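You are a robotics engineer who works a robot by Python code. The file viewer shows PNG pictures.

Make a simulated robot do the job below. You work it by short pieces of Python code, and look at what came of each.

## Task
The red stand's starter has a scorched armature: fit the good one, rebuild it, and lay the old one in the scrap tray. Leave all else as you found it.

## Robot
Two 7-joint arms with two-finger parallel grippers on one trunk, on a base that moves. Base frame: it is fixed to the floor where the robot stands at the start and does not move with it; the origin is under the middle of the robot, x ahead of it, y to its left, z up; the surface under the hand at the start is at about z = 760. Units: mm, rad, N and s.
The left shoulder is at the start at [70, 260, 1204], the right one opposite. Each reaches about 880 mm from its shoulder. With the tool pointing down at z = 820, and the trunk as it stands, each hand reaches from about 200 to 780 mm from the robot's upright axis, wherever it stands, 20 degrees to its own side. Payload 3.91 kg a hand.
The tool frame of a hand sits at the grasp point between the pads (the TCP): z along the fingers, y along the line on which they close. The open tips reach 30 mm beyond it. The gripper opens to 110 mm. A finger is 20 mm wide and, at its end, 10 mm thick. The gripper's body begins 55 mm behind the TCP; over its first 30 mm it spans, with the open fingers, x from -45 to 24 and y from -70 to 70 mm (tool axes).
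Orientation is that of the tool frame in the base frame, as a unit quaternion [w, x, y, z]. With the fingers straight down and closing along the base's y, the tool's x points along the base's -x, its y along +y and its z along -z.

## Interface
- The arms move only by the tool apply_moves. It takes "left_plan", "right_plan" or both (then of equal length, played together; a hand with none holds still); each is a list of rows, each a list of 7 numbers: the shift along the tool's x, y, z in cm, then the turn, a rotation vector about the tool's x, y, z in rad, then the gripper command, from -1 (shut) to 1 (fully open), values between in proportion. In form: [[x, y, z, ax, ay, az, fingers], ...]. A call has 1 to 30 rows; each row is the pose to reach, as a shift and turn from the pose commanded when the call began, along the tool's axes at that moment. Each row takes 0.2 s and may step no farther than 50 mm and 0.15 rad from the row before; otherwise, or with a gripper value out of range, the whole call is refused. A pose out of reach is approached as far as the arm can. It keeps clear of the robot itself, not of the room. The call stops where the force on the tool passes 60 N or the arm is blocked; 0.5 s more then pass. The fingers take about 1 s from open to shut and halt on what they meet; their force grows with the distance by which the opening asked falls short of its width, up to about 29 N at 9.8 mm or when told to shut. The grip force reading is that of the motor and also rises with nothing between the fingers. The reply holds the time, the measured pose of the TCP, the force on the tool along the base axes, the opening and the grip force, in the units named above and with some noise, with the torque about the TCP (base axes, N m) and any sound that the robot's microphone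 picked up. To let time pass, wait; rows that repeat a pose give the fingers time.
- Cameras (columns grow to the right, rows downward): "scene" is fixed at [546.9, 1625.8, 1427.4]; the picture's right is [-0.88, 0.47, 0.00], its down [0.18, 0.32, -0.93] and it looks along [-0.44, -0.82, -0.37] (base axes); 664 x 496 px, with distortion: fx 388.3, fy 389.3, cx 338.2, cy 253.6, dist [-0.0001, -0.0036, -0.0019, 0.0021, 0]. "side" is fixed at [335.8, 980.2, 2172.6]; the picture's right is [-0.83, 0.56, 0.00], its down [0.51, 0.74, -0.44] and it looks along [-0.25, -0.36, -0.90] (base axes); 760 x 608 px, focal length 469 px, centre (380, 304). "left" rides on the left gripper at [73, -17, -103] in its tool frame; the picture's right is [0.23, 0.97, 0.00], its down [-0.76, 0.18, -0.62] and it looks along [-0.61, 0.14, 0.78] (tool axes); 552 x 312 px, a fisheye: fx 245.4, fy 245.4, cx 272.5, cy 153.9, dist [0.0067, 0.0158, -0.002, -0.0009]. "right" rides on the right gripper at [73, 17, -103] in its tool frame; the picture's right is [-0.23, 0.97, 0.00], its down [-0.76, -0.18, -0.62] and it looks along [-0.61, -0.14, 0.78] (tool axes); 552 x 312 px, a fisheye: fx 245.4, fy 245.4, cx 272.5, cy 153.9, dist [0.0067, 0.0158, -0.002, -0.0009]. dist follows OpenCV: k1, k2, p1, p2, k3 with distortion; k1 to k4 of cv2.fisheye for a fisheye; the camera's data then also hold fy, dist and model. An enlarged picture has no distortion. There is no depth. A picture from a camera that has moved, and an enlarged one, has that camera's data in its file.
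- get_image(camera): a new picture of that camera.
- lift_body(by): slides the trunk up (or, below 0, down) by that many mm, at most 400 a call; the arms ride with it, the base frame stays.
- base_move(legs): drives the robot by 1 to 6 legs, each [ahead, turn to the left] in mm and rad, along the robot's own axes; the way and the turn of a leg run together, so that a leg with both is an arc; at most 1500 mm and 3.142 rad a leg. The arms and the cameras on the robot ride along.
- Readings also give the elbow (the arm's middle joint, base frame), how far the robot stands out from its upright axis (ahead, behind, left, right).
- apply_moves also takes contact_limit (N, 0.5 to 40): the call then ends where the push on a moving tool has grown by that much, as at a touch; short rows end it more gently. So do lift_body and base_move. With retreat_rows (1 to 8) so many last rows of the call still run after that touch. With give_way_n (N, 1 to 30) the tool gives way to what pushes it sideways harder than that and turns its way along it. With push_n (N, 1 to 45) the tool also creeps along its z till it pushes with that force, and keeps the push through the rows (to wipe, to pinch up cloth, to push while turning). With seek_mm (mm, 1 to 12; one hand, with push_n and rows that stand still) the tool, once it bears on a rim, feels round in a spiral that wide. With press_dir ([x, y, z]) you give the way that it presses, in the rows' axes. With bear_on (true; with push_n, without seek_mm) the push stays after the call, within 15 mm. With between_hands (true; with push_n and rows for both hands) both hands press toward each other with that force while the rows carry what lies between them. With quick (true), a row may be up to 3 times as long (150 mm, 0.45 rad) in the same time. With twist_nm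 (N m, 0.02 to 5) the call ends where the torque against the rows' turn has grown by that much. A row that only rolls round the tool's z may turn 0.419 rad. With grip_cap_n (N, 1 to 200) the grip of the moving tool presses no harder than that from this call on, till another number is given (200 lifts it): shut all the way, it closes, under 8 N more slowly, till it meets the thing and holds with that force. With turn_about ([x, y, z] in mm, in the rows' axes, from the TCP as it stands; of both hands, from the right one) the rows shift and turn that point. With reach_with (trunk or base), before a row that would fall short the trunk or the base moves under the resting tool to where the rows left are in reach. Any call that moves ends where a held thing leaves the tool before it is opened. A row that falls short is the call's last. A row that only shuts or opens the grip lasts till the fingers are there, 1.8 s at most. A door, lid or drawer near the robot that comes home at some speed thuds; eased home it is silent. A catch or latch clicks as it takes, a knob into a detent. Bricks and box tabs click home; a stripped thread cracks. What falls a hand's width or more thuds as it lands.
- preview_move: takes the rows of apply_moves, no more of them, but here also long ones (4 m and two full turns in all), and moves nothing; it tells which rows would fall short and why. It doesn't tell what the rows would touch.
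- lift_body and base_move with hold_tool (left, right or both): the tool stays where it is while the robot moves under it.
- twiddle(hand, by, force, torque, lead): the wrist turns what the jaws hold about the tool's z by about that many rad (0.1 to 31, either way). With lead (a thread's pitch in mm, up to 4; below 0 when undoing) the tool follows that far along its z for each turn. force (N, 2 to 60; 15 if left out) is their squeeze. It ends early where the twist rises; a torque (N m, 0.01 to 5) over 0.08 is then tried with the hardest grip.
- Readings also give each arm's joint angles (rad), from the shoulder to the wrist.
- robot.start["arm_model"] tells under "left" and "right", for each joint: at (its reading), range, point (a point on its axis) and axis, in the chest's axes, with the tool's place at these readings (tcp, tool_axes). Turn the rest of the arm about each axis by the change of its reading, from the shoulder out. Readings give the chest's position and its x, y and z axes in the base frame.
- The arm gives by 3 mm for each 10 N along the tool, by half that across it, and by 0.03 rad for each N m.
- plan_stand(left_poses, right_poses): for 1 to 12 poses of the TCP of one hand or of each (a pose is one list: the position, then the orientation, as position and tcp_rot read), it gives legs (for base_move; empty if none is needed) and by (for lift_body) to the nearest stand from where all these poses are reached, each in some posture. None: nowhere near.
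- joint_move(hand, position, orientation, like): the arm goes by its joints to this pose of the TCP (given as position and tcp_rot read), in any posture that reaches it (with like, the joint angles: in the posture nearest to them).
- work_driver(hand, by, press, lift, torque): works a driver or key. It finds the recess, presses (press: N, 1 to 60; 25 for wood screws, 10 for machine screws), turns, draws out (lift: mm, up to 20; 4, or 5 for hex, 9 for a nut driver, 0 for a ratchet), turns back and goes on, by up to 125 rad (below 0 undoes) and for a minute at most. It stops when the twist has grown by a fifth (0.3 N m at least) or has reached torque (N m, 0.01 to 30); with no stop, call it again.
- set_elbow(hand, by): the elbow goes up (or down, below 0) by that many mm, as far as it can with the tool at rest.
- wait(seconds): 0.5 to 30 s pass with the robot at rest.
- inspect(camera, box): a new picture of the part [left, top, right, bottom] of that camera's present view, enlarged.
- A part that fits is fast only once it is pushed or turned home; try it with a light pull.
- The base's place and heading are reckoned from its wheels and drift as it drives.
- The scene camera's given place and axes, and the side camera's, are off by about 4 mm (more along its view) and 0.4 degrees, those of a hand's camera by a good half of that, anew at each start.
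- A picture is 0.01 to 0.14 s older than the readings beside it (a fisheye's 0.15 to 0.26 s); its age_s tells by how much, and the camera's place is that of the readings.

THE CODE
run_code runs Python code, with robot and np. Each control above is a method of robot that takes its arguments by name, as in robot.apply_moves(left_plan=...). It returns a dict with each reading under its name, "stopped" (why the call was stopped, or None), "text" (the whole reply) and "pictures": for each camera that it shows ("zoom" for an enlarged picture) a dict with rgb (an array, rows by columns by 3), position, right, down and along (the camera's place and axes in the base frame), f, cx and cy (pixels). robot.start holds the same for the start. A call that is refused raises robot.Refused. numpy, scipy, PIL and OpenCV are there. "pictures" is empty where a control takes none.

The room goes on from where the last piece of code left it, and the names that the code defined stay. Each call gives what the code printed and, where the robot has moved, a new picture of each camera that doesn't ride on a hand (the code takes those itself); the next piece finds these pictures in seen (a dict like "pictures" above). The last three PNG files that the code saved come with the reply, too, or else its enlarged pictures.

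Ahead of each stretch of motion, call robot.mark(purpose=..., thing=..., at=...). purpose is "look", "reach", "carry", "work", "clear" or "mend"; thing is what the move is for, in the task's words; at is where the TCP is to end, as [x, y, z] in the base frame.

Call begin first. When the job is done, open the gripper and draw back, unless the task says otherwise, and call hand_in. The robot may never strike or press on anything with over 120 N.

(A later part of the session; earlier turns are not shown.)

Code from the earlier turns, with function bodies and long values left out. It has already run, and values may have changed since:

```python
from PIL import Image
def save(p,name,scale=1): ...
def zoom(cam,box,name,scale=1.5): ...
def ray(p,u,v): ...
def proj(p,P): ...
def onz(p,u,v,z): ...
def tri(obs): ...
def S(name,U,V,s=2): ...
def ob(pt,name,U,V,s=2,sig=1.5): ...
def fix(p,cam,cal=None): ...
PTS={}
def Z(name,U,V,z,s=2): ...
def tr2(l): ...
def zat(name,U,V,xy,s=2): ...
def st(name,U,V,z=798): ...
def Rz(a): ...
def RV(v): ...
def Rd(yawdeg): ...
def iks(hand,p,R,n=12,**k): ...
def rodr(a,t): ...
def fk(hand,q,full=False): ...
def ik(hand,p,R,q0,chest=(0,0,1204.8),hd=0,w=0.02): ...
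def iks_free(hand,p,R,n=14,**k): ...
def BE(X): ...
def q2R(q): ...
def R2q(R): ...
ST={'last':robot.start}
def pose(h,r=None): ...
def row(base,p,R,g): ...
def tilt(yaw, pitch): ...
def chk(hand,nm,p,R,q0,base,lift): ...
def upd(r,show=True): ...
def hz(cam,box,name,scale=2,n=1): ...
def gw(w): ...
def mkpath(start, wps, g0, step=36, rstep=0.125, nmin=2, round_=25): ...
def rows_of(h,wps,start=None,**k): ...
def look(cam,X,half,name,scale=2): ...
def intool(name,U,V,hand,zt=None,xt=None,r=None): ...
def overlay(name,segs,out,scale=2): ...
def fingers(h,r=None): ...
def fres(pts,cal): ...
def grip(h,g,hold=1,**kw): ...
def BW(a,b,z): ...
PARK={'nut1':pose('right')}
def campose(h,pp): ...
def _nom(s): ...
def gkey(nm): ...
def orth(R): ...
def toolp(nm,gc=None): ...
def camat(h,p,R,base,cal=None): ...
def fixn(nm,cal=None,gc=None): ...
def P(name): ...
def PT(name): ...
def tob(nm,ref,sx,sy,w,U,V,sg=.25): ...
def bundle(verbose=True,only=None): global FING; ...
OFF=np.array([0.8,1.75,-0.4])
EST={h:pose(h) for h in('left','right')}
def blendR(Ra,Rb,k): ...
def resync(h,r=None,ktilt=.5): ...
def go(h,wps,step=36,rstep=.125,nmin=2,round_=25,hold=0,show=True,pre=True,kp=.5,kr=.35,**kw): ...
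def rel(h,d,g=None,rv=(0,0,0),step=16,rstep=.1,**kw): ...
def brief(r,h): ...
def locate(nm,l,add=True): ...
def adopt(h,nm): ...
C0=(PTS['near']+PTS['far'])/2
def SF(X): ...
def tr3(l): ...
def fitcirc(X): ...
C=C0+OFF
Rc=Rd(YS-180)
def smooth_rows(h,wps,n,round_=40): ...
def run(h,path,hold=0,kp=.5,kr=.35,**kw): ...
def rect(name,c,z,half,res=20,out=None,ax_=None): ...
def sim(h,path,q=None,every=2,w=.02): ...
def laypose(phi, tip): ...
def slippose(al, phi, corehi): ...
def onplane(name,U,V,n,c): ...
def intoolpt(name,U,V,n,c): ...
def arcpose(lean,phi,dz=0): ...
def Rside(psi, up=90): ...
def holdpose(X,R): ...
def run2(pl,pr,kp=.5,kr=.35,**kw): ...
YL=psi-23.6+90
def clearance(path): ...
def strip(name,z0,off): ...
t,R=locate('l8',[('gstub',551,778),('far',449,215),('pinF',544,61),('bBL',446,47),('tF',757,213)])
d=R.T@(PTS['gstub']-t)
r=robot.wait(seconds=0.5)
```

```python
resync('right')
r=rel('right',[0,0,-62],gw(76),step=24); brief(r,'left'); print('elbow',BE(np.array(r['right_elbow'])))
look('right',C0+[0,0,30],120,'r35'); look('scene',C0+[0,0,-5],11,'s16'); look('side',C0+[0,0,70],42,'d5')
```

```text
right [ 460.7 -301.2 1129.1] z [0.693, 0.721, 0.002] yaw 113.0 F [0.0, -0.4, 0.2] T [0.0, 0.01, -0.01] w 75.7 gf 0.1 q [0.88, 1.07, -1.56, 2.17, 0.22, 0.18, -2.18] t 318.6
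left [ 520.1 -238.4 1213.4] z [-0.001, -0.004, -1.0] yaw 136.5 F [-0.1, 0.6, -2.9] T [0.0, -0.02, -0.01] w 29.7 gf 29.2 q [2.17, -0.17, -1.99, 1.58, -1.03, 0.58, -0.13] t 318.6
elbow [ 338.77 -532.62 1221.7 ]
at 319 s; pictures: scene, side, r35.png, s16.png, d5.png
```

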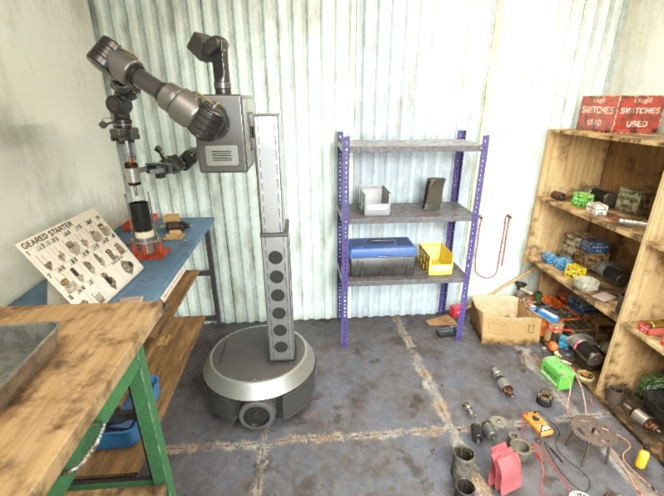

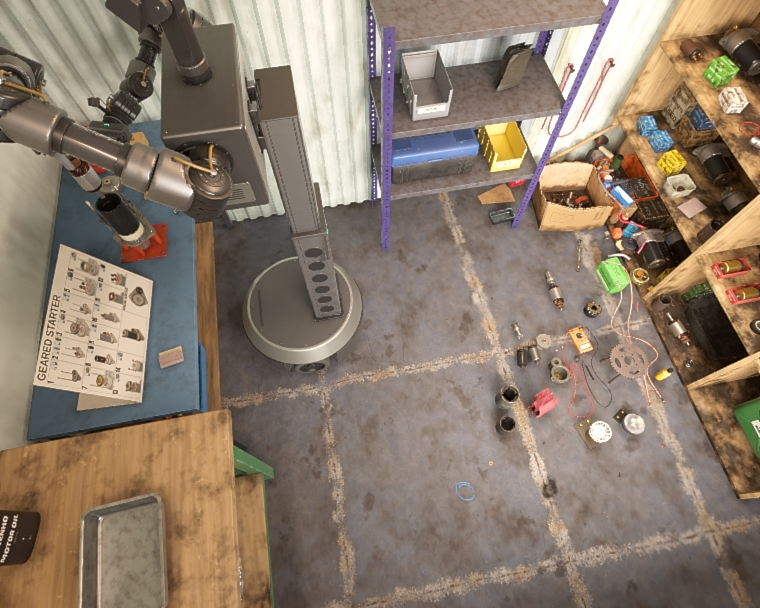

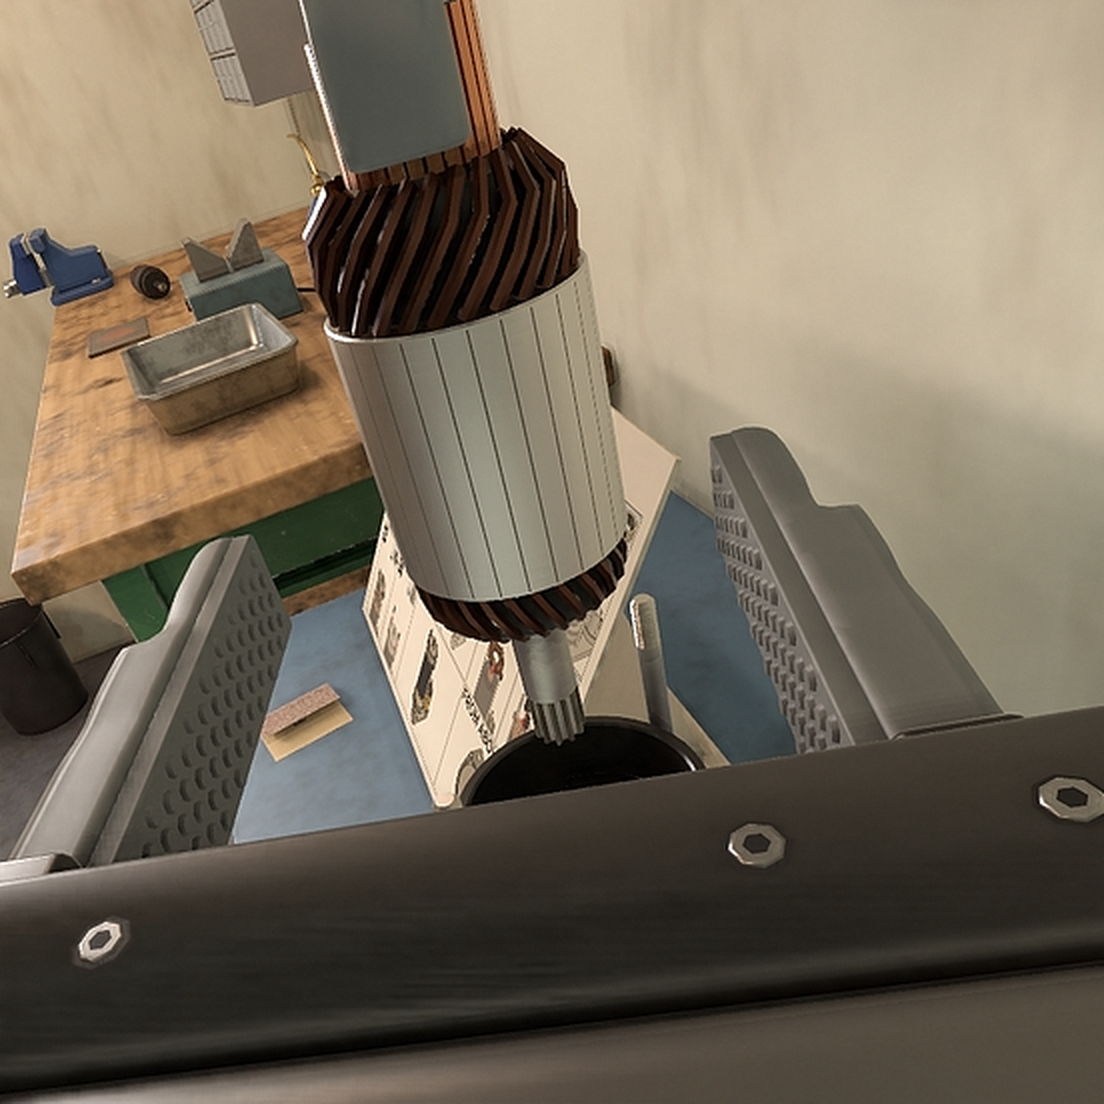

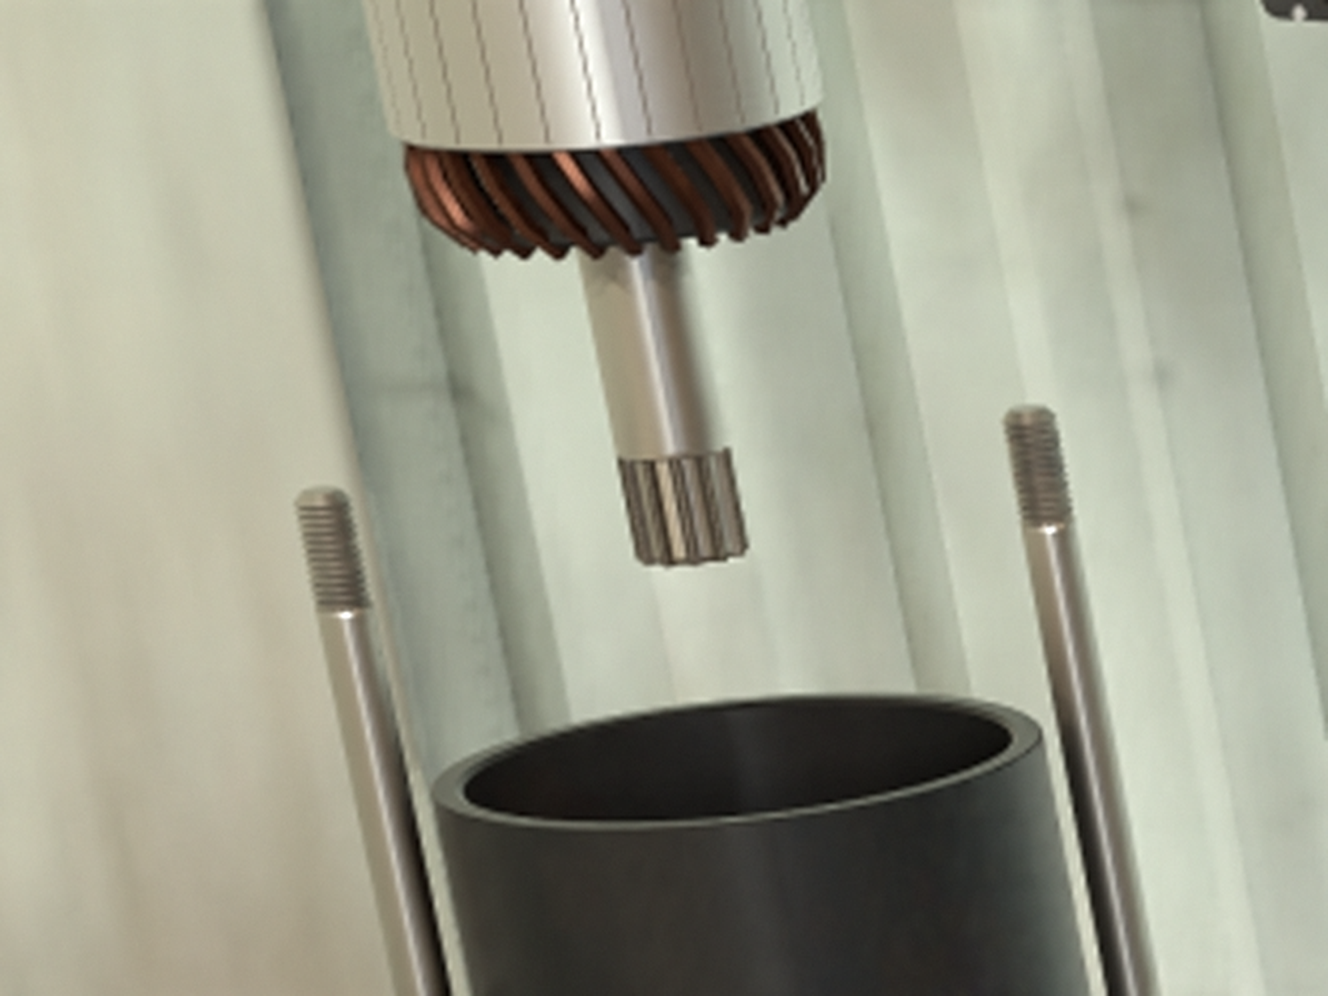

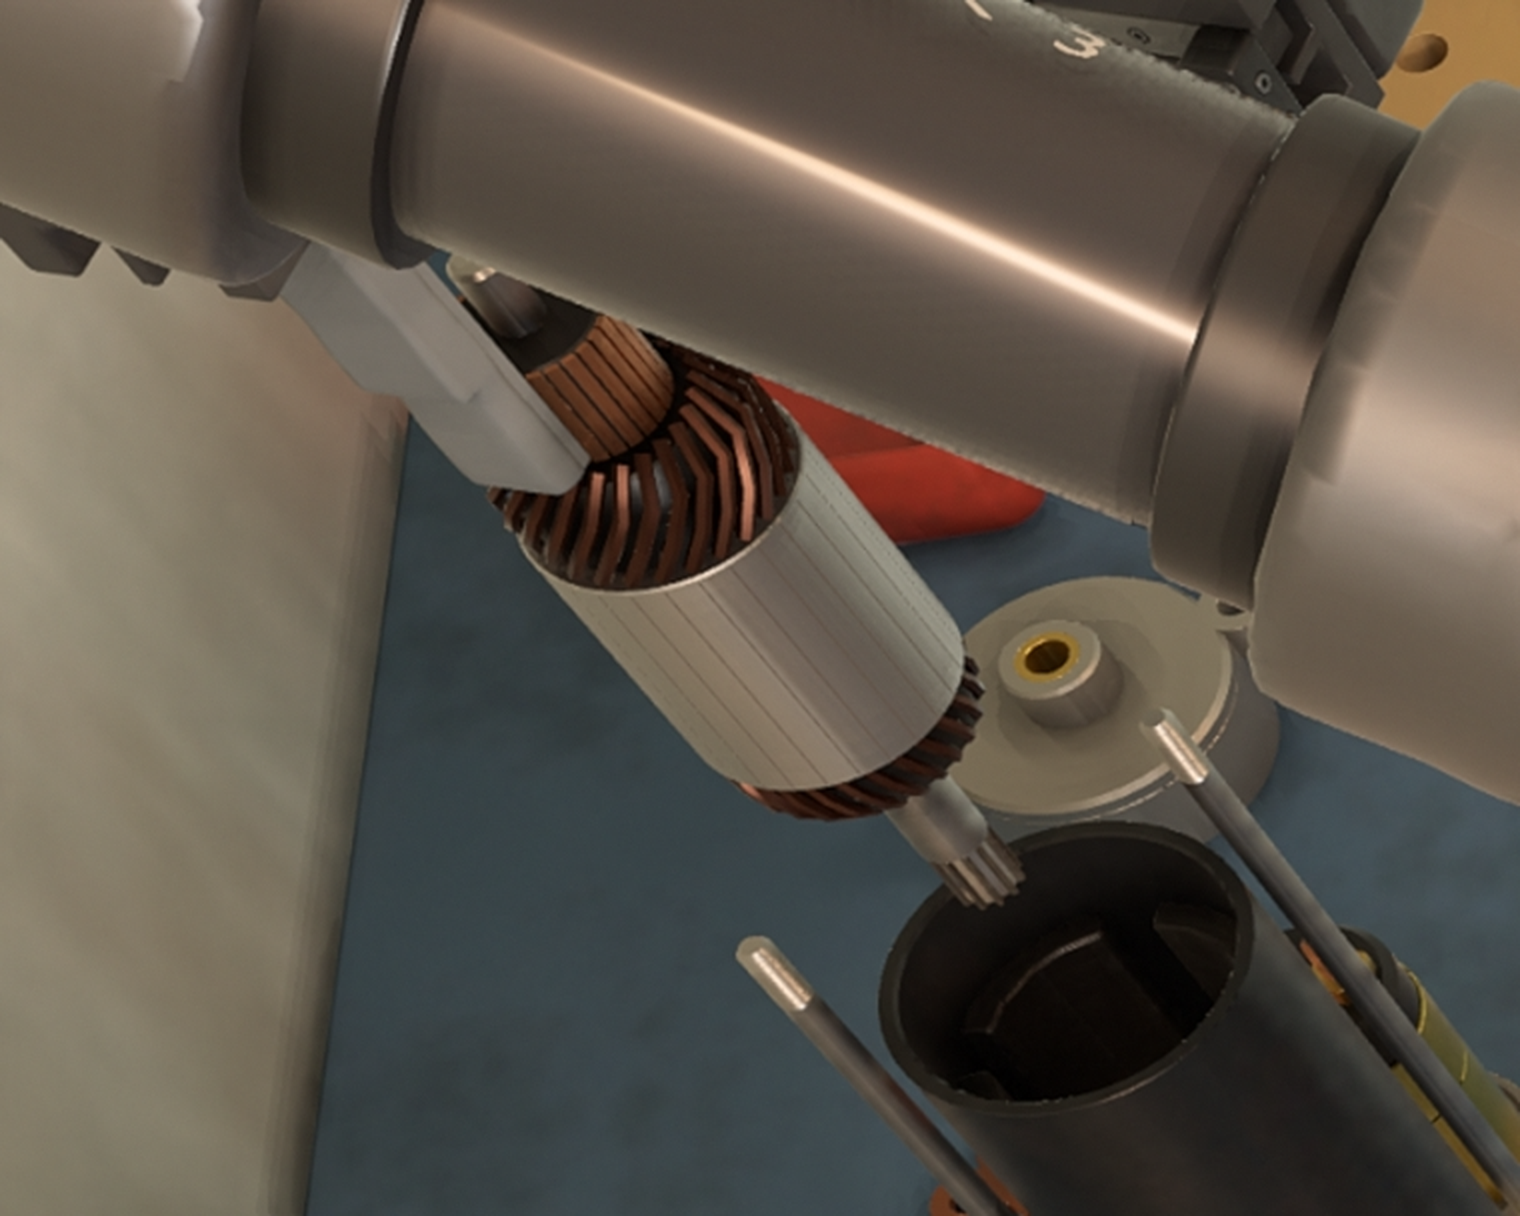

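```python
t,R=locate('r35',[('far',642,599)],add=False)
t,R=locate('l9',[('far',435,207),('pinF',532,53),('bBL',433,39),('tF',746,207),('nut1',813,406),('nut2',899,397)])
rowsA=[];rhs=[]
def edge(nm,a_,b_,w=1):
    p_=P(nm); d=C0-p_['position']; d[2]=0; d/=np.linalg.norm(d); n=np.array([-d[1],d[0]])
    ang=[];zs=[]
    for U,V in(a_,b_):
        o,dd=ray(p_,(U+.5)/2-.5,(V+.5)/2-.5); ang.append(np.arctan2(dd[:2]@n,dd[:2]@d[:2])); zs.append(zat(nm,U,V,C0)[0])
    L=np.linalg.norm((C0-p_['position'])[:2]); off=np.mean(ang)*L; z=np.mean(zs); print(nm,'z %.0f off %.2f radius %.2f n'%(z,off,L*np.sin(abs(ang[0]-ang[1])/2)),n); return n,z,off
E=[edge('s16',(390,132),(821,104)),edge('s16',(637,560),(749,549)),edge('s8',(597,214),(627,212)),edge('s8',(557,405),(736,388)),
   edge('r35',(325,330),(586,255)),edge('r35',(410,578),(627,520)),edge('r35',(524,690),(577,680)),edge('r35',(308,45),(483,5)),
   edge('l9',(390,525),(706,525)),edge('l9',(432,380),(668,385)),edge('l9',(509,767),(589,767)),edge('d5',(520,550),(806,432)),edge('d5',(722,768),(960,635))]
print('refs'); edge('s16',(433,800),(1043,735)); edge('l9',(417,310),(686,330)); edge('d5',(893,1062),(1240,870)); edge('s10',(645,567),(757,556))
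A=np.array([[n[0],n[1],n[0]*(z-1100)/100,n[1]*(z-1100)/100] for n,z,o in E]); b=np.array([o for n,z,o in E]); s=np.linalg.lstsq(A,b,rcond=None)[0]; print('offset at 1100',s[:2],'slope per 100',s[2:],'res',A@s-b)
Image.fromarray(np.vstack([strip('s10',1036,0.1),strip('s16',1037,0.9)])).save('teeth.png')
```

```text
r35 corr [0.51 0.31 0.87] [ 1.03 -1.65 -0.02] res 1.0 tool [ 460.5  -300.45 1130.04] [0.6935, 0.7205, 0.0045]
l9 corr [-0.26 -0.69  0.28] [-3.12  0.56  0.89] res 1.4 tool [ 519.51 -238.55 1212.65] [-0.0027, -0.0049, -1.0]
s16 z 1098 off 1.27 radius 26.66 n [ 1.   -0.01]
s16 z 1037 off 1.06 radius 7.07 n [ 1.   -0.01]
s8 z 1216 off 0.97 radius 4.45 n [ 1.   -0.01]
s8 z 1156 off 1.06 radius 27.06 n [ 1.   -0.01]
r35 z 1157 off 0.96 radius 26.99 n [-0.78  0.63]
r35 z 1098 off 0.71 radius 26.80 n [-0.78  0.63]
r35 z 1053 off 0.67 radius 7.25 n [-0.78  0.63]
r35 z 1201 off -0.09 radius 15.32 n [-0.78  0.63]
l9 z 1167 off -1.72 radius 26.37 n [-0.49 -0.87]
l9 z 1095 off -1.39 radius 26.97 n [-0.49 -0.87]
l9 z 1218 off -1.69 radius 4.88 n [-0.49 -0.87]
d5 z 1155 off 1.68 radius 27.27 n [0.99 0.15]
d5 z 1093 off 1.37 radius 25.80 n [0.99 0.15]
refs
s16 z 1007 off 0.21 radius 38.83 n [ 1.   -0.01]
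l9 z 1070 off -1.76 radius 34.80 n [-0.49 -0.87]
d5 z 1008 off 0.31 radius 39.61 n [0.99 0.15]
s10 z 1036 off 0.24 radius 7.07 n [ 1.   -0.01]
offset at 1100 [0.95 1.78] slope per 100 [ 0.06 -0.31] res [-0.34 -0.17  0.04 -0.09 -0.72 -0.33 -0.18  0.22 -0.14 -0.64 -0.05 -0.47
 -0.17]
at 319 s; pictures: teeth.png
```

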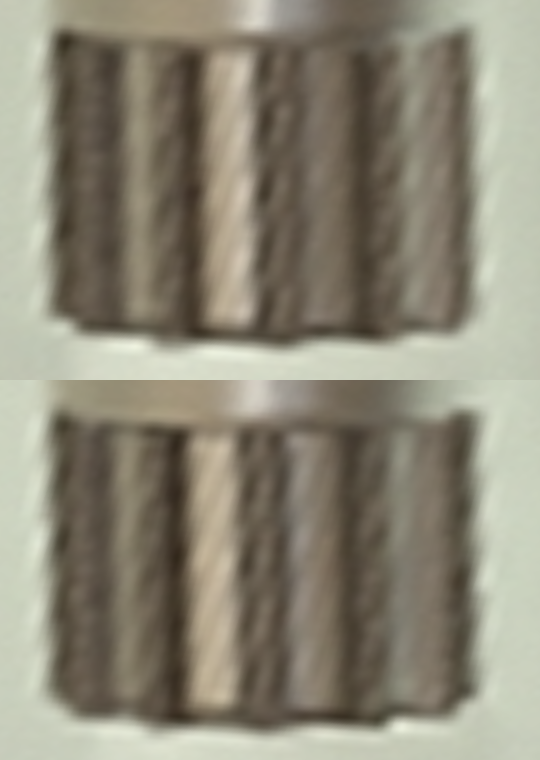

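```python
resync('left'); pL,RL=EST['left']
PINS=pL+[-0.85,-1.5,0]; RINS=Rz(np.radians(6))@RL
pp,Rp=PARK['plate']; PLH=np.array([559.3,-440.9,845.])
pr=smooth_rows('right',[(BW(560,-150,1105),Rside(60,68),gw(76)),(BW(650,-205,975),Rside(38,20),gw(78)),(PLH+[0,0,45],Rc,gw(78)),(PLH,Rc,gw(78))],20,round_=30)
sim('right',pr,every=3,w=.004)
def clear_empty(path):
    out=[]
    for p,R,g in path:
        m=1e9
        for v in [(x,y,z) for x in(-50,24) for y in(-70,0,70) for z in(-55,-115)]+[(x,y,30) for x in(-10,10) for y in(-50,50)]+[(93,17,-103)]:
            X=p+R@np.array(v,float); m=min(m,np.hypot(max(np.linalg.norm((X-C)[:2])-49,0),max(X[2]-1052,0)))
        out.append(int(m))
    return out
print(clear_empty(pr))
pl=smooth_rows('left',[(PINS+[0,0,-12],RINS,-1),(PINS+[0,0,-84],RINS,-1)],20,round_=5)
robot.mark(purpose='carry',thing='the good armature',at=list(PINS+[0,0,-172]))
r=run2(pl,pr)
look('left',C0+[0,0,-10],100,'l10'); look('scene',C0+[0,0,-25],14,'s17'); look('right',PLH*[1,1,0]+[10,0,775],95,'r36')
```

```text
0 [ 543.  -93. 1129.] [ 0.66  1.05 -1.23  2.18  0.04  0.17 -2.19] e0.0 m0.34 j4 elb [ 314. -529. 1191.] wr [ 477. -271. 1131.]
3 [ 550. -115. 1120.] [ 0.63  1.1  -1.12  2.21 -0.11  0.05 -2.14] e0.0 m0.30 j4 elb [ 301. -540. 1202.] wr [ 473. -287. 1150.]
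6 [ 570. -156. 1091.] [ 0.6   1.1  -0.88  2.23 -0.52 -0.18 -1.95] e0.0 m0.28 j4 elb [ 300. -542. 1205.] wr [ 481. -300. 1178.]
9 [ 610. -181. 1033.] [ 1.05  1.   -1.31  2.08 -0.77 -0.35 -1.62] e0.0 m0.43 j4 elb [ 377. -519. 1246.] wr [ 530. -277. 1175.]
12 [ 650. -202.  972.] [ 1.36  0.76 -1.71  1.78 -0.97 -0.31 -1.31] e0.0 m0.49 j5 elb [ 464. -452. 1286.] wr [ 600. -241. 1151.]
15 [ 685. -183.  894.] [ 1.36  0.38 -1.92  1.21 -1.08 -0.04 -1.25] e0.0 m0.38 j5 elb [ 527. -328. 1267.] wr [ 681. -185. 1084.]
18 [ 689. -180.  849.] [ 1.25  0.31 -1.87  1.   -1.08 -0.05 -1.37] e0.0 m0.39 j5 elb [ 523. -301. 1227.] wr [ 689. -180. 1039.]
19 [ 689. -180.  845.] [ 1.24  0.3  -1.86  0.98 -1.08 -0.06 -1.38] e0.0 m0.39 j5 elb [ 522. -299. 1224.] wr [ 689. -180. 1035.]
[71, 69, 66, 62, 59, 59, 58, 52, 58, 68, 79, 88, 89, 87, 87, 90, 90, 90, 90, 90]
left [ 520.3 -240.6 1129. ] z [-0.001, -0.002, -1.0] yaw 142.7 F [0.0, 0.5, -4.5] T [-0.01, -0.01, 0.02] w 29.7 gf 28.8 q [2.01, -0.2, -2.06, 1.59, -0.98, 0.42, 0.0] t 323.0
right [ 560.9 -442.1  845.8] z [0.004, 0.0, -1.0] yaw -173.5 F [0.7, -0.1, 0.8] T [-0.05, -0.01, -0.02] w 77.7 gf 0.1 q [1.24, 0.3, -1.86, 0.98, -1.08, -0.06, -1.38] t 323.0
at 323 s; pictures: scene, side, l10.png, s17.png, r36.png
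```

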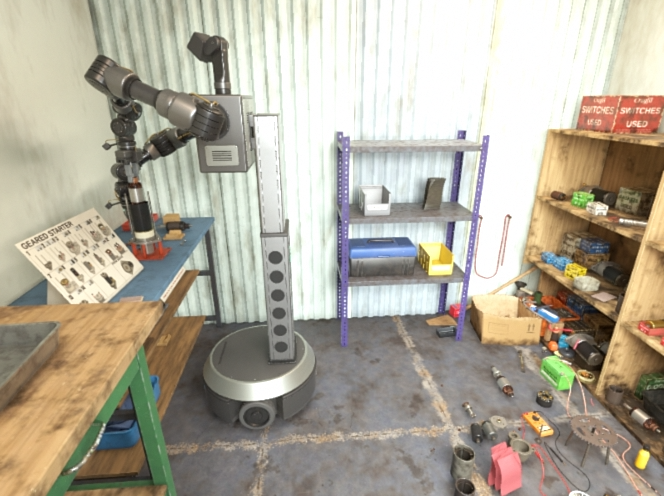

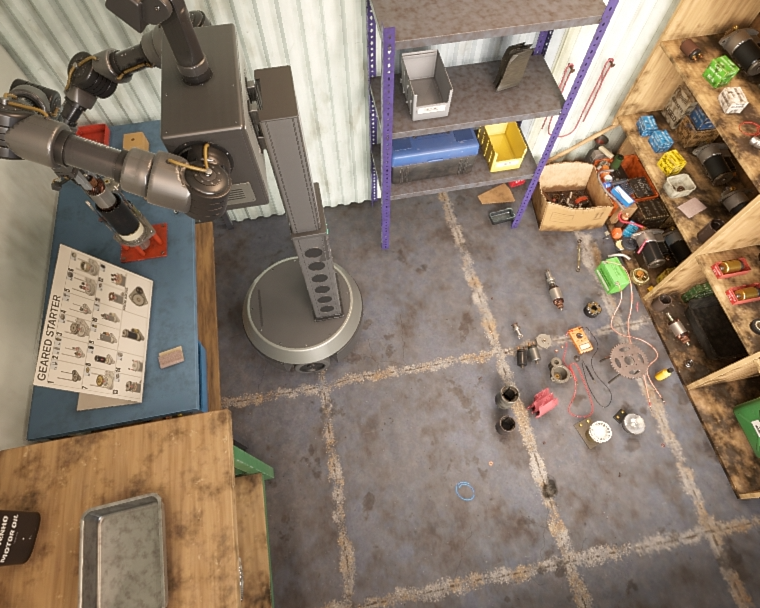

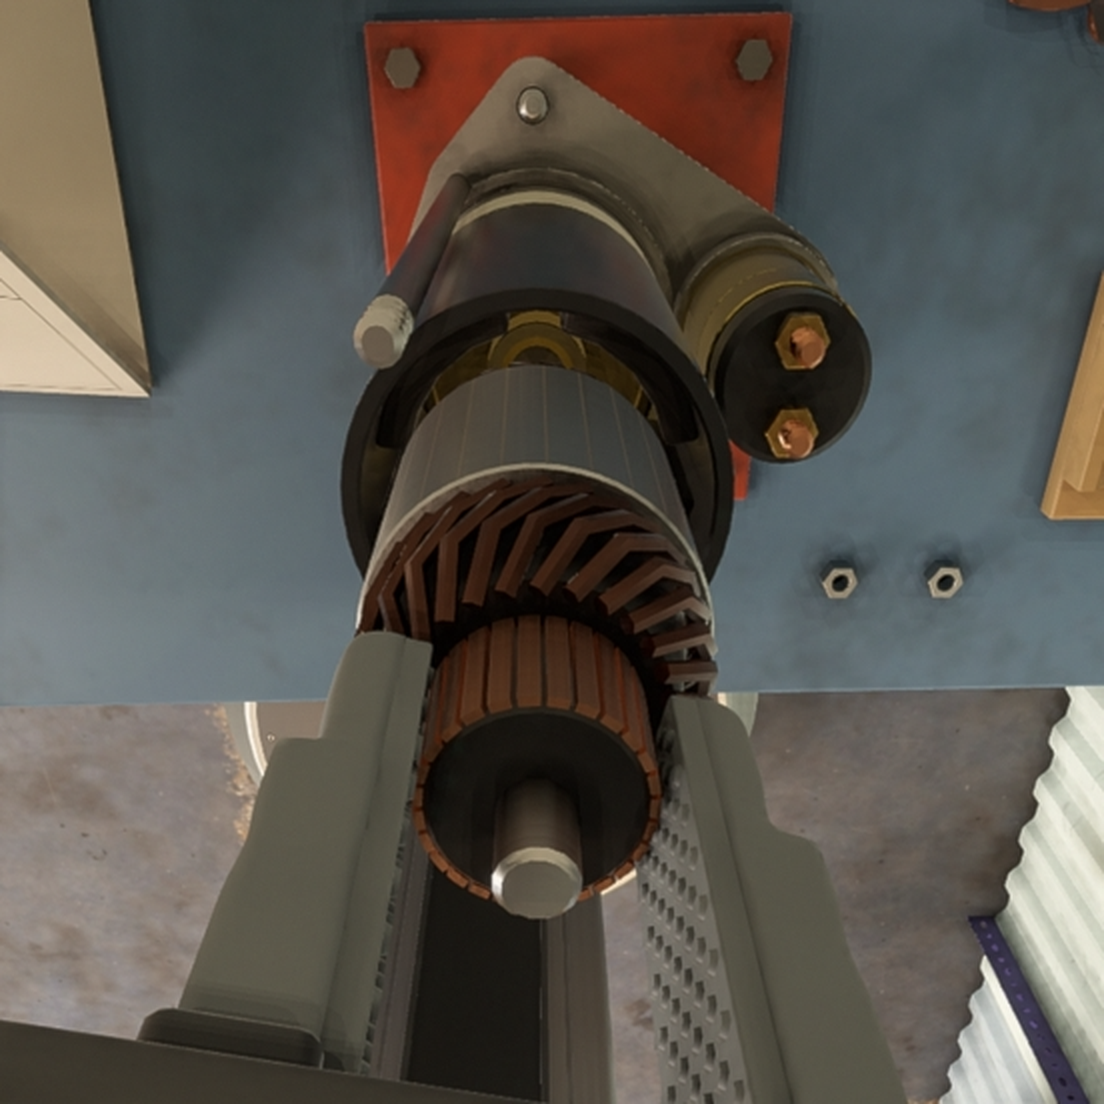

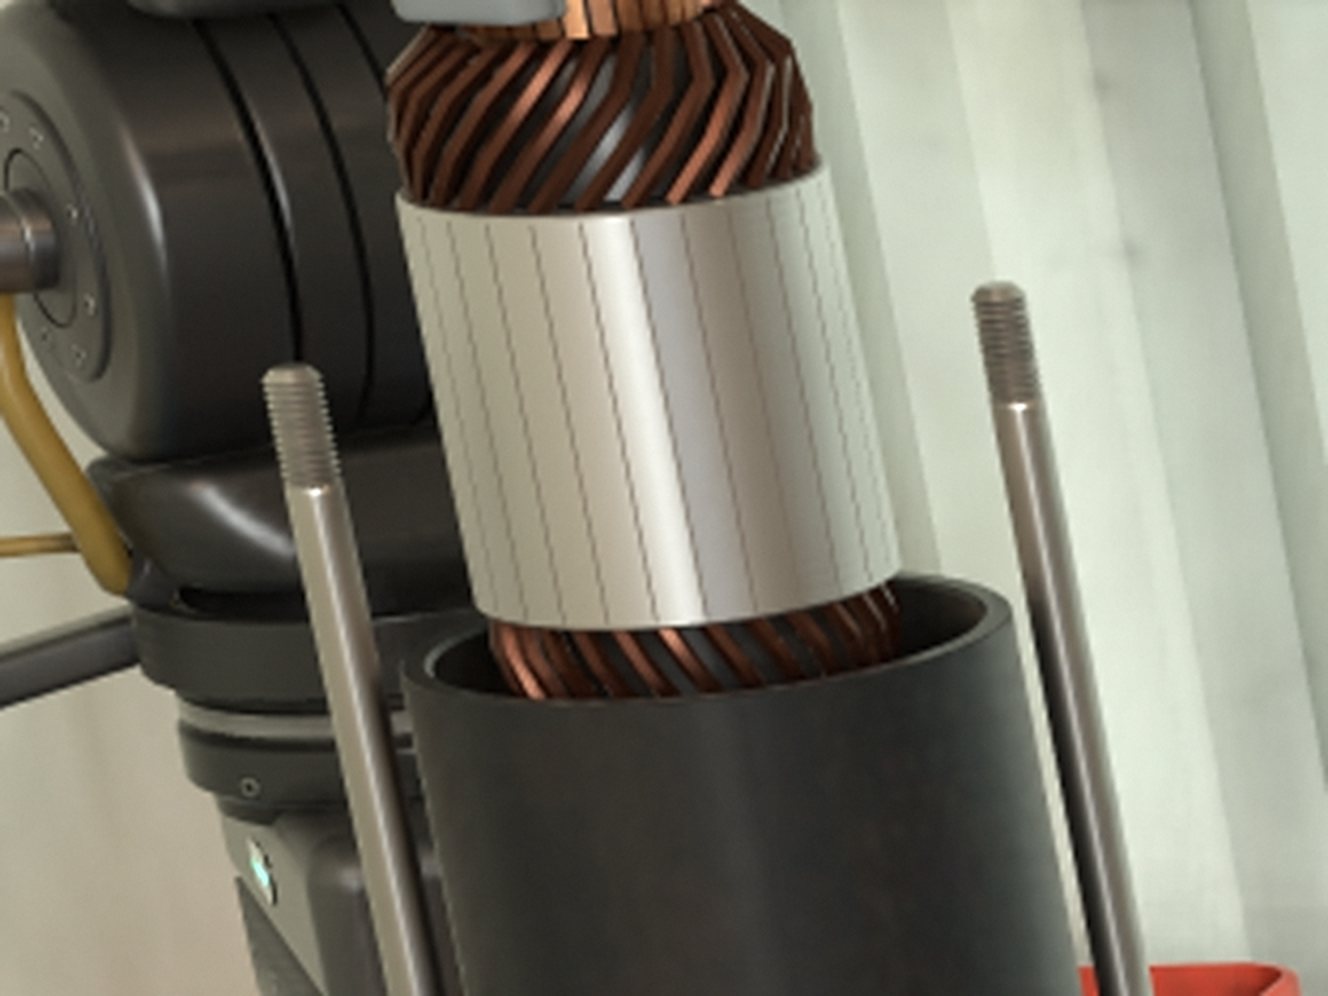

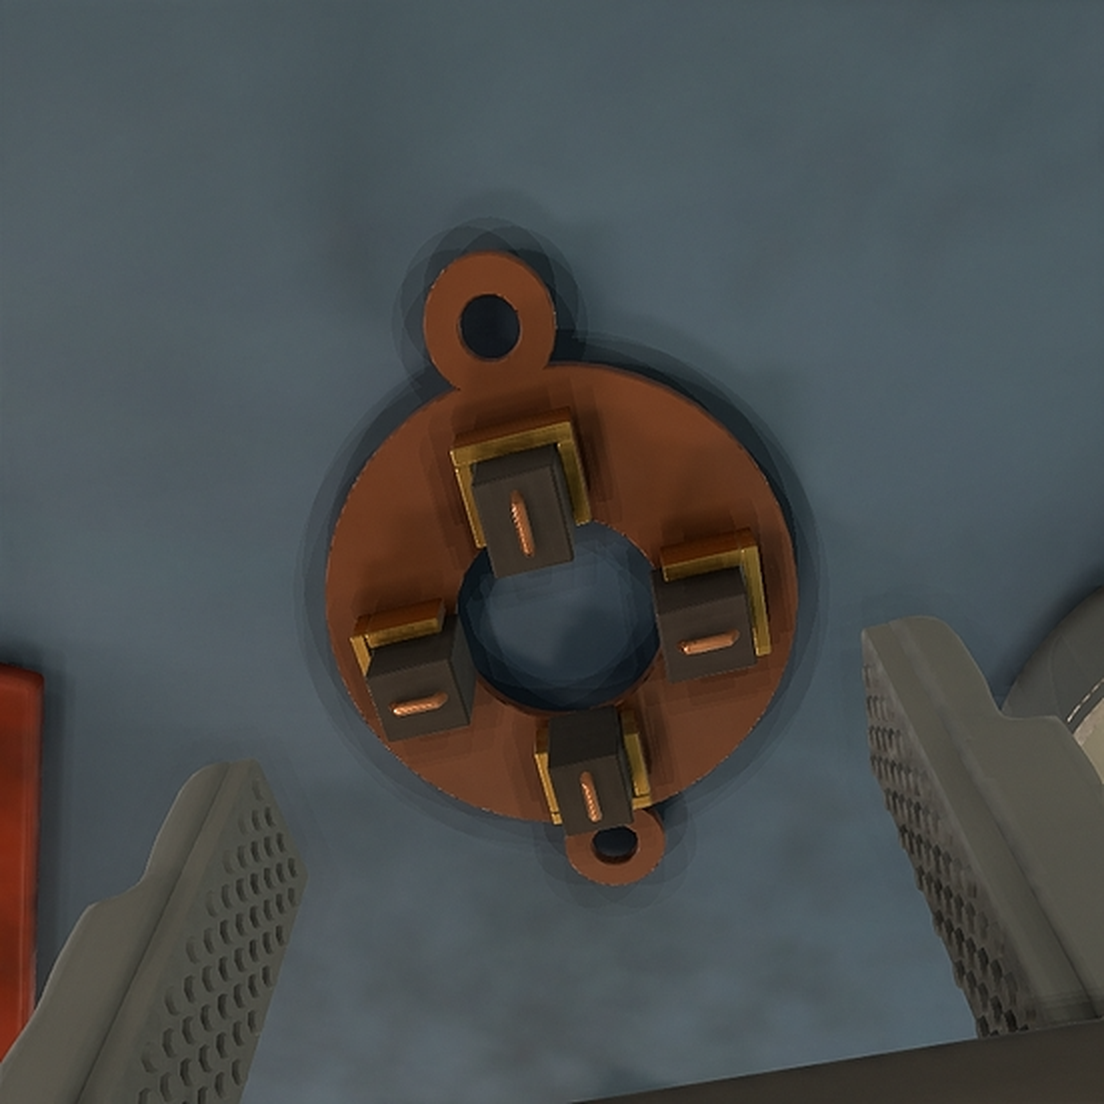

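```python
t,R=locate('l10',[('far',378,343),('pinF',533,104),('bBL',402,67),('bBR',754,59),('tF',808,347),('tN',799,441),('nut1',839,583),('nut2',945,583)])
E=[edge('s17',(396,197),(826,163)),edge('s17',(475,608),(901,567)),edge('l10',(357,625),(716,632)),edge('l10',(398,470),(680,478)),edge('l10',(491,885),(582,885))]
print('refs'); edge('s17',(403,672),(1014,610)); print('yoke',fitcirc([Z('l10',*uv,1008)-C0 for uv in[(341,487),(535,288),(734,480),(400,345),(680,345),(352,555),(724,555)]]))
print('core top',fitcirc([Z('l10',*uv,1074)-C0 for uv in[(357,625),(530,463),(716,632),(420,510),(650,510)]]), 'stub',Z('l10',537,885,1132.7)-C0)
A=np.array([n for n,z,o in E]); b=np.array([o for n,z,o in E]); print(np.linalg.lstsq(A,b,rcond=None)[0])
```

```text
l10 corr [ 0.19 -1.56  0.7 ] [-2.86  1.48 -0.2 ] res 1.6 tool [ 519.6  -239.71 1129.09] [0.0007, -0.0048, -1.0]
s17 z 1073 off 1.22 radius 26.82 n [ 1.   -0.01]
s17 z 1015 off 1.44 radius 27.00 n [ 1.   -0.01]
l10 z 1086 off -0.69 radius 26.55 n [-0.41 -0.91]
l10 z 1021 off -0.26 radius 27.96 n [-0.41 -0.91]
l10 z 1133 off -0.62 radius 5.02 n [-0.41 -0.91]
refs
s17 z 1007 off -0.03 radius 38.85 n [ 1.   -0.01]
yoke (array([-0.17,  0.23]), np.float64(39.0), np.float64(0.38))
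core top (array([0.57, 0.41]), np.float64(27.06), np.float64(0.56)) stub [ 0.33  0.47 80.92]
[ 1.33 -0.02]
at 323 s; pictures: none, as the robot has not moved
```

```python
import inspect as _i
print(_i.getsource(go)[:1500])
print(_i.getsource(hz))
look('scene',np.array([519,-240,1040.]),45,'s18')
r=robot.get_image(camera='left')
from PIL import Image
Image.fromarray(r['pictures']['left']['rgb']).resize((1104,624),Image.LANCZOS).save('lfull.png')
r=robot.get_image(camera='side')
Image.fromarray(r['pictures']['side']['rgb']).save('side.png')
```

```text
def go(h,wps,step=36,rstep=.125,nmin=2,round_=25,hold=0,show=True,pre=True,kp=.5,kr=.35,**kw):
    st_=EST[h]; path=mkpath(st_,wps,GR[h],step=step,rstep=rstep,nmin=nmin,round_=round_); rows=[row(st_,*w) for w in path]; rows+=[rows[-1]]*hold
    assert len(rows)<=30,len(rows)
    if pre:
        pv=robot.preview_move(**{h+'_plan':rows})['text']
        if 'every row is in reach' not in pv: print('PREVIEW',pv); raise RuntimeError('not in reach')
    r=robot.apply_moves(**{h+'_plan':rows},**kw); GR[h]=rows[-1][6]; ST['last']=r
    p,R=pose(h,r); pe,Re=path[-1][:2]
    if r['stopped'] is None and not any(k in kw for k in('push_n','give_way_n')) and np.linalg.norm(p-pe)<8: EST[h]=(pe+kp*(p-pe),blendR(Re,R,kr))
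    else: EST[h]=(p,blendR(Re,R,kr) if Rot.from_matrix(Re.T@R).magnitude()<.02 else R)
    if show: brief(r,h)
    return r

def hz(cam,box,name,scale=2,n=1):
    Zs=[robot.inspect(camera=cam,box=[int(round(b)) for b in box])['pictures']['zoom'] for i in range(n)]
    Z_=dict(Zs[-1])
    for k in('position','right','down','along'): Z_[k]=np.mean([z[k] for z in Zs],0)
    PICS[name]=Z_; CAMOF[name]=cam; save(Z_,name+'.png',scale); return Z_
at 323 s; pictures: s18.png, lfull.png, side.png
```

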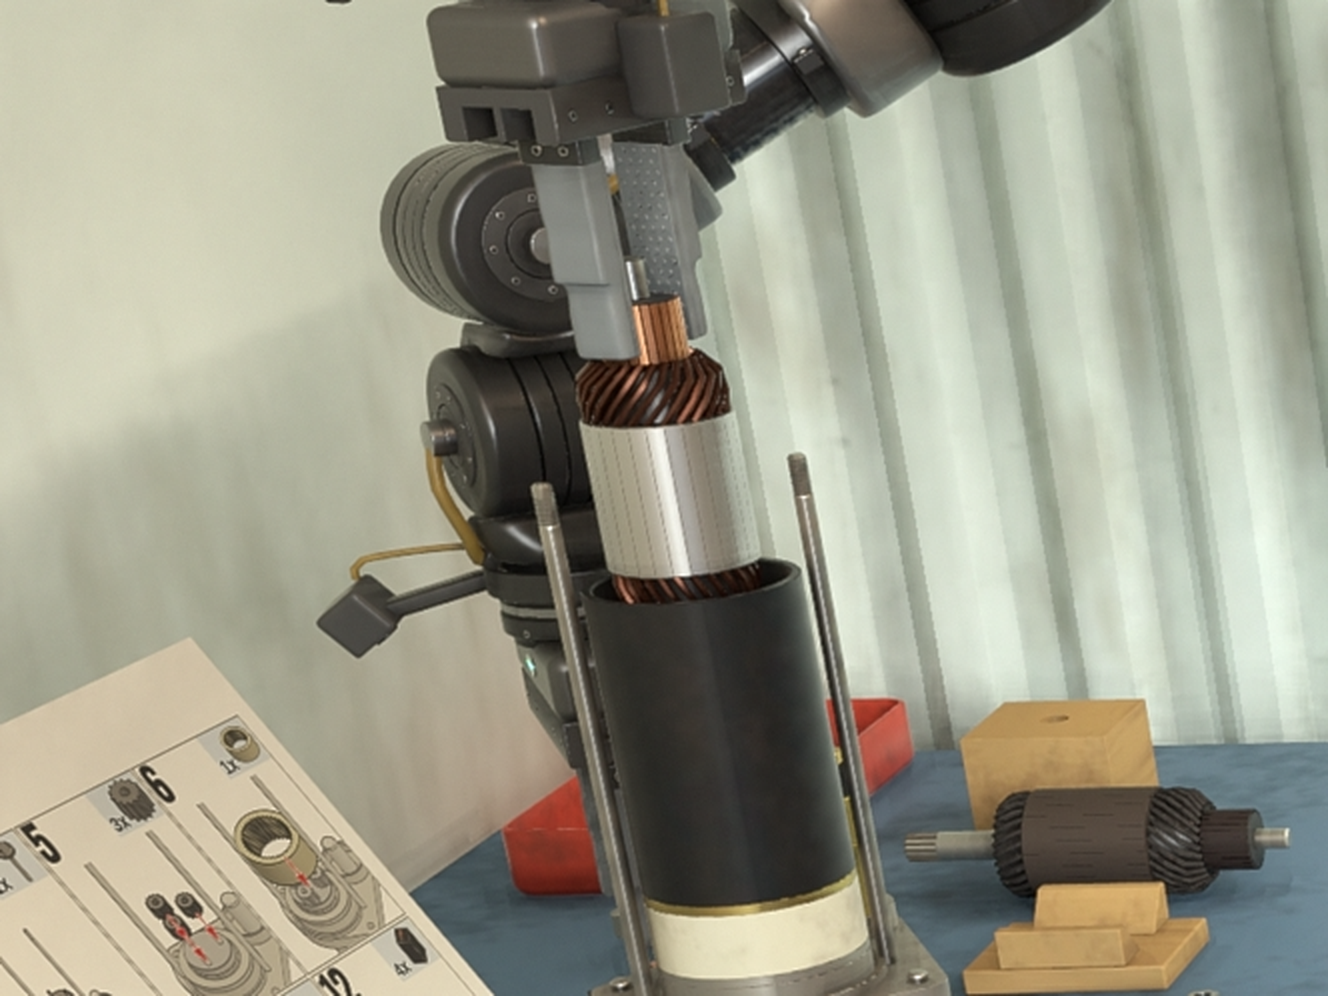

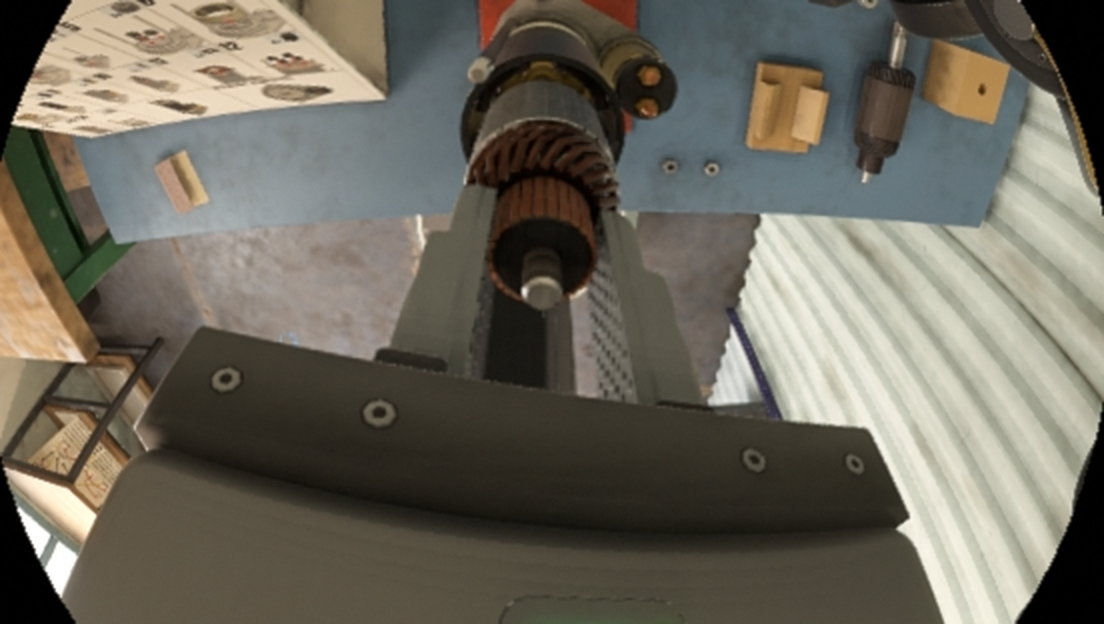

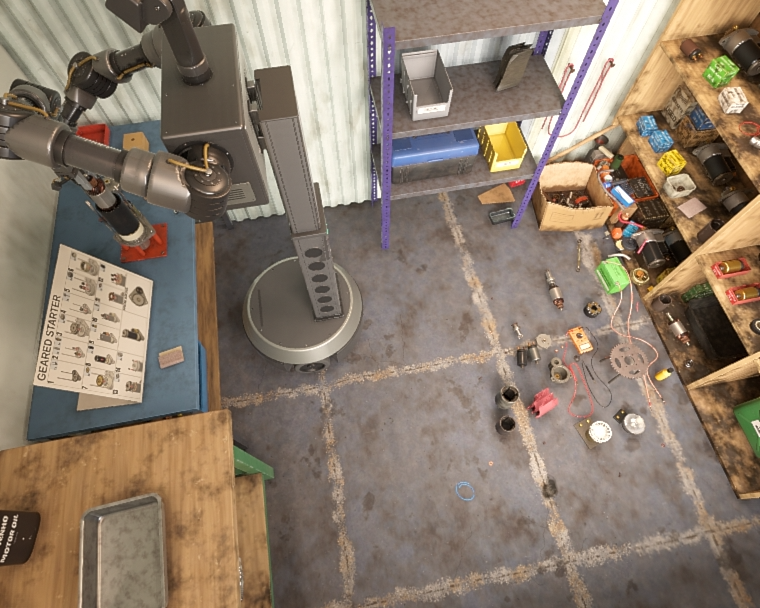

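```python
p,R=EST['left']; 
tgt=p+np.array([-1.2,-0.1,0]); 
robot.mark(purpose='carry',thing='good armature',at=[float(tgt[0]),float(tgt[1]),1041.])
r=go('left',[(tgt+[0,0,-4],R,-1),(tgt+[0,0,-88],R,-1)],step=5,round_=2,contact_limit=6)
look('scene',np.array([519,-240,1020.]),35,'s19')
```

```text
left [ 518.6 -240.1 1040.3] z [0.001, -0.003, -1.0] yaw 142.6 F [-0.6, 0.2, -2.1] T [0.06, -0.03, -0.01] w 29.7 gf 29.0 q [1.82, -0.23, -2.11, 1.53, -0.98, 0.26, -0.04] t 327.3
at 327 s; pictures: scene, side, s19.png
```

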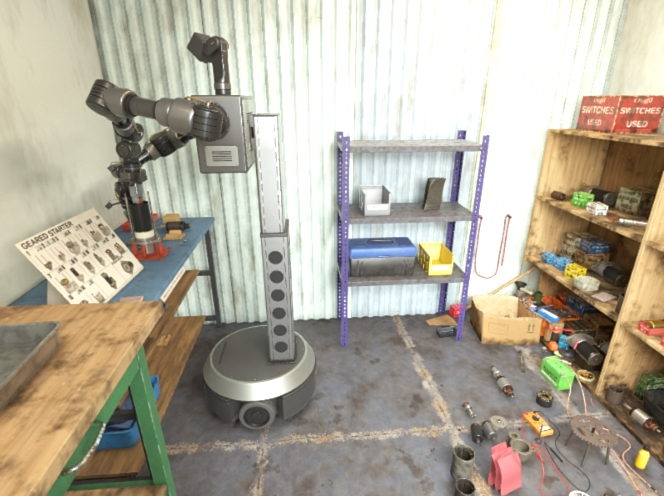

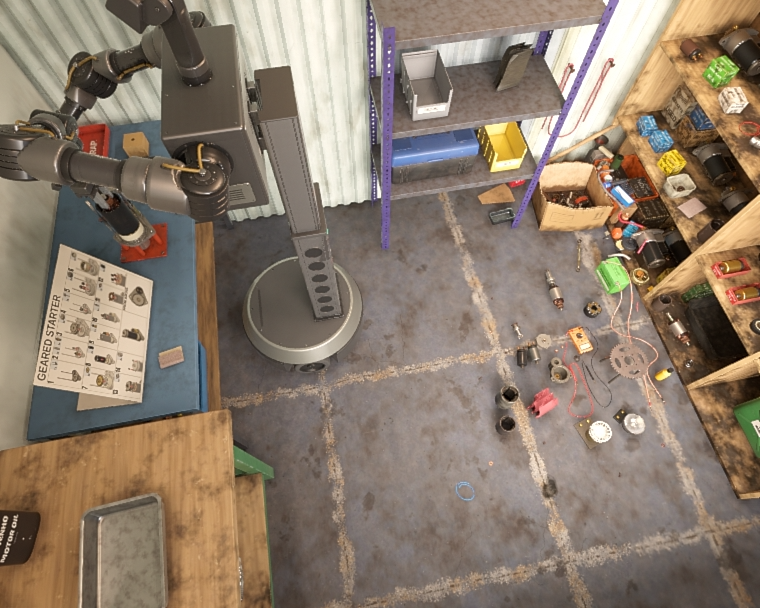

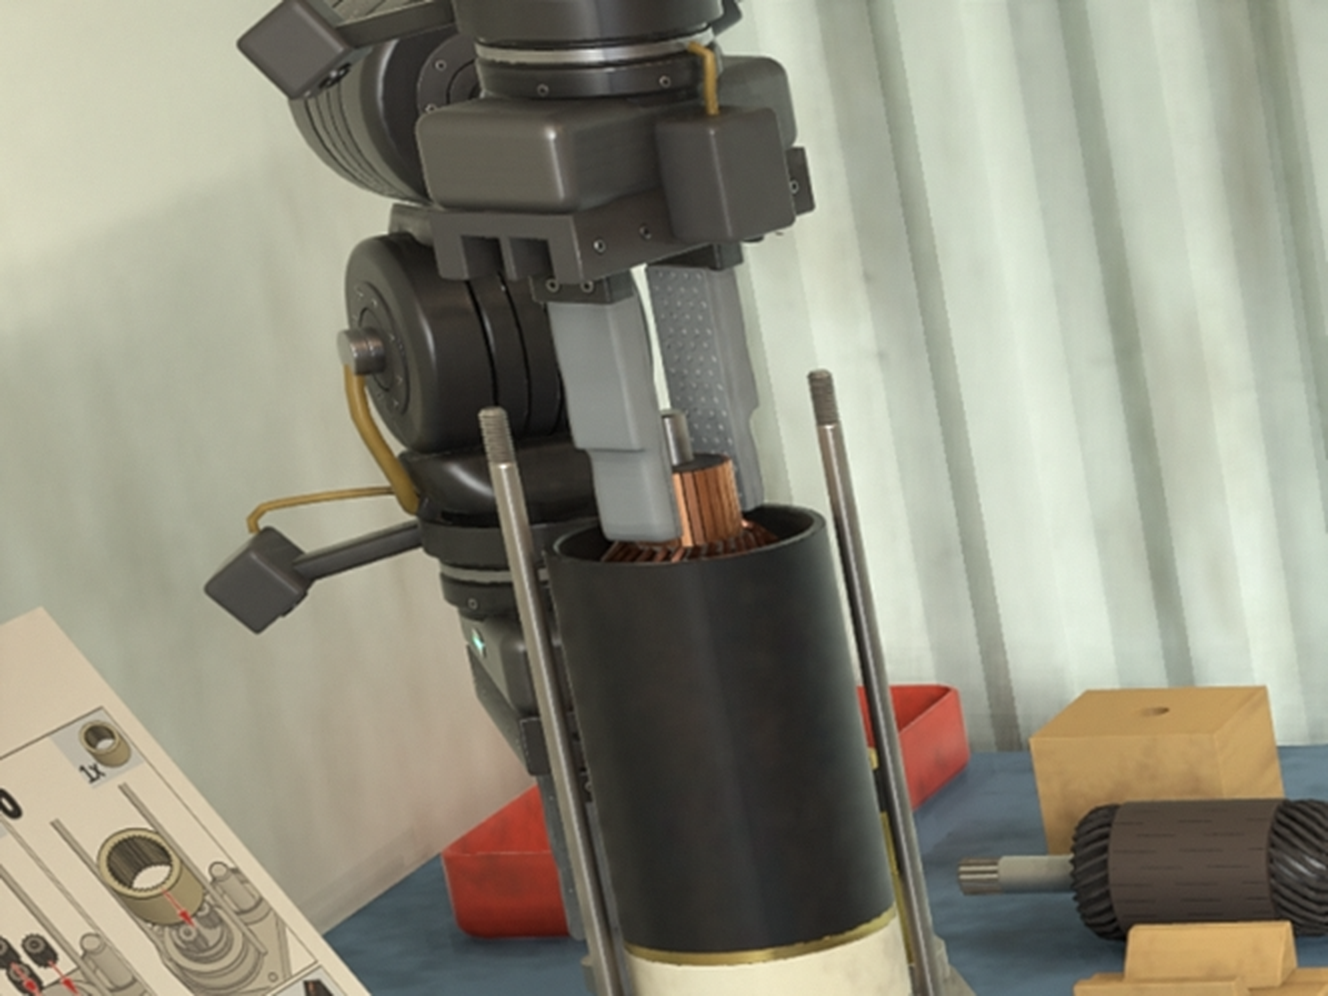

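```python
print('stub top',zat('s19',672,411,C0),'comm top',zat('s19',712,461,C0), 'studs',zat('s19',491,409,PTS['far']),zat('s19',819,372,PTS['near']))
p,R=EST['left']
robot.mark(purpose='work',thing='good armature',at=[float(p[0]),float(p[1]),1037.])
r=go('left',[(p+[0,0,-7],R,-1)],step=1.5,round_=1,contact_limit=15)
look('scene',np.array([519,-240,1020.]),35,'s20')
```

```text
stub top (np.float64(1045.0), -2.4) comm top (np.float64(1028.7), -10.5) studs (np.float64(1051.8), 0.2) (np.float64(1051.5), 0.5)
left [ 518.5 -240.2 1040.3] z [0.001, -0.003, -1.0] yaw 142.7 F [-0.2, 0.2, 6.4] T [0.09, 0.03, 0.02] w 29.7 gf 29.2 q [1.81, -0.23, -2.12, 1.52, -0.98, 0.26, -0.04] t 328.7
at 329 s; pictures: scene, side, s20.png
```

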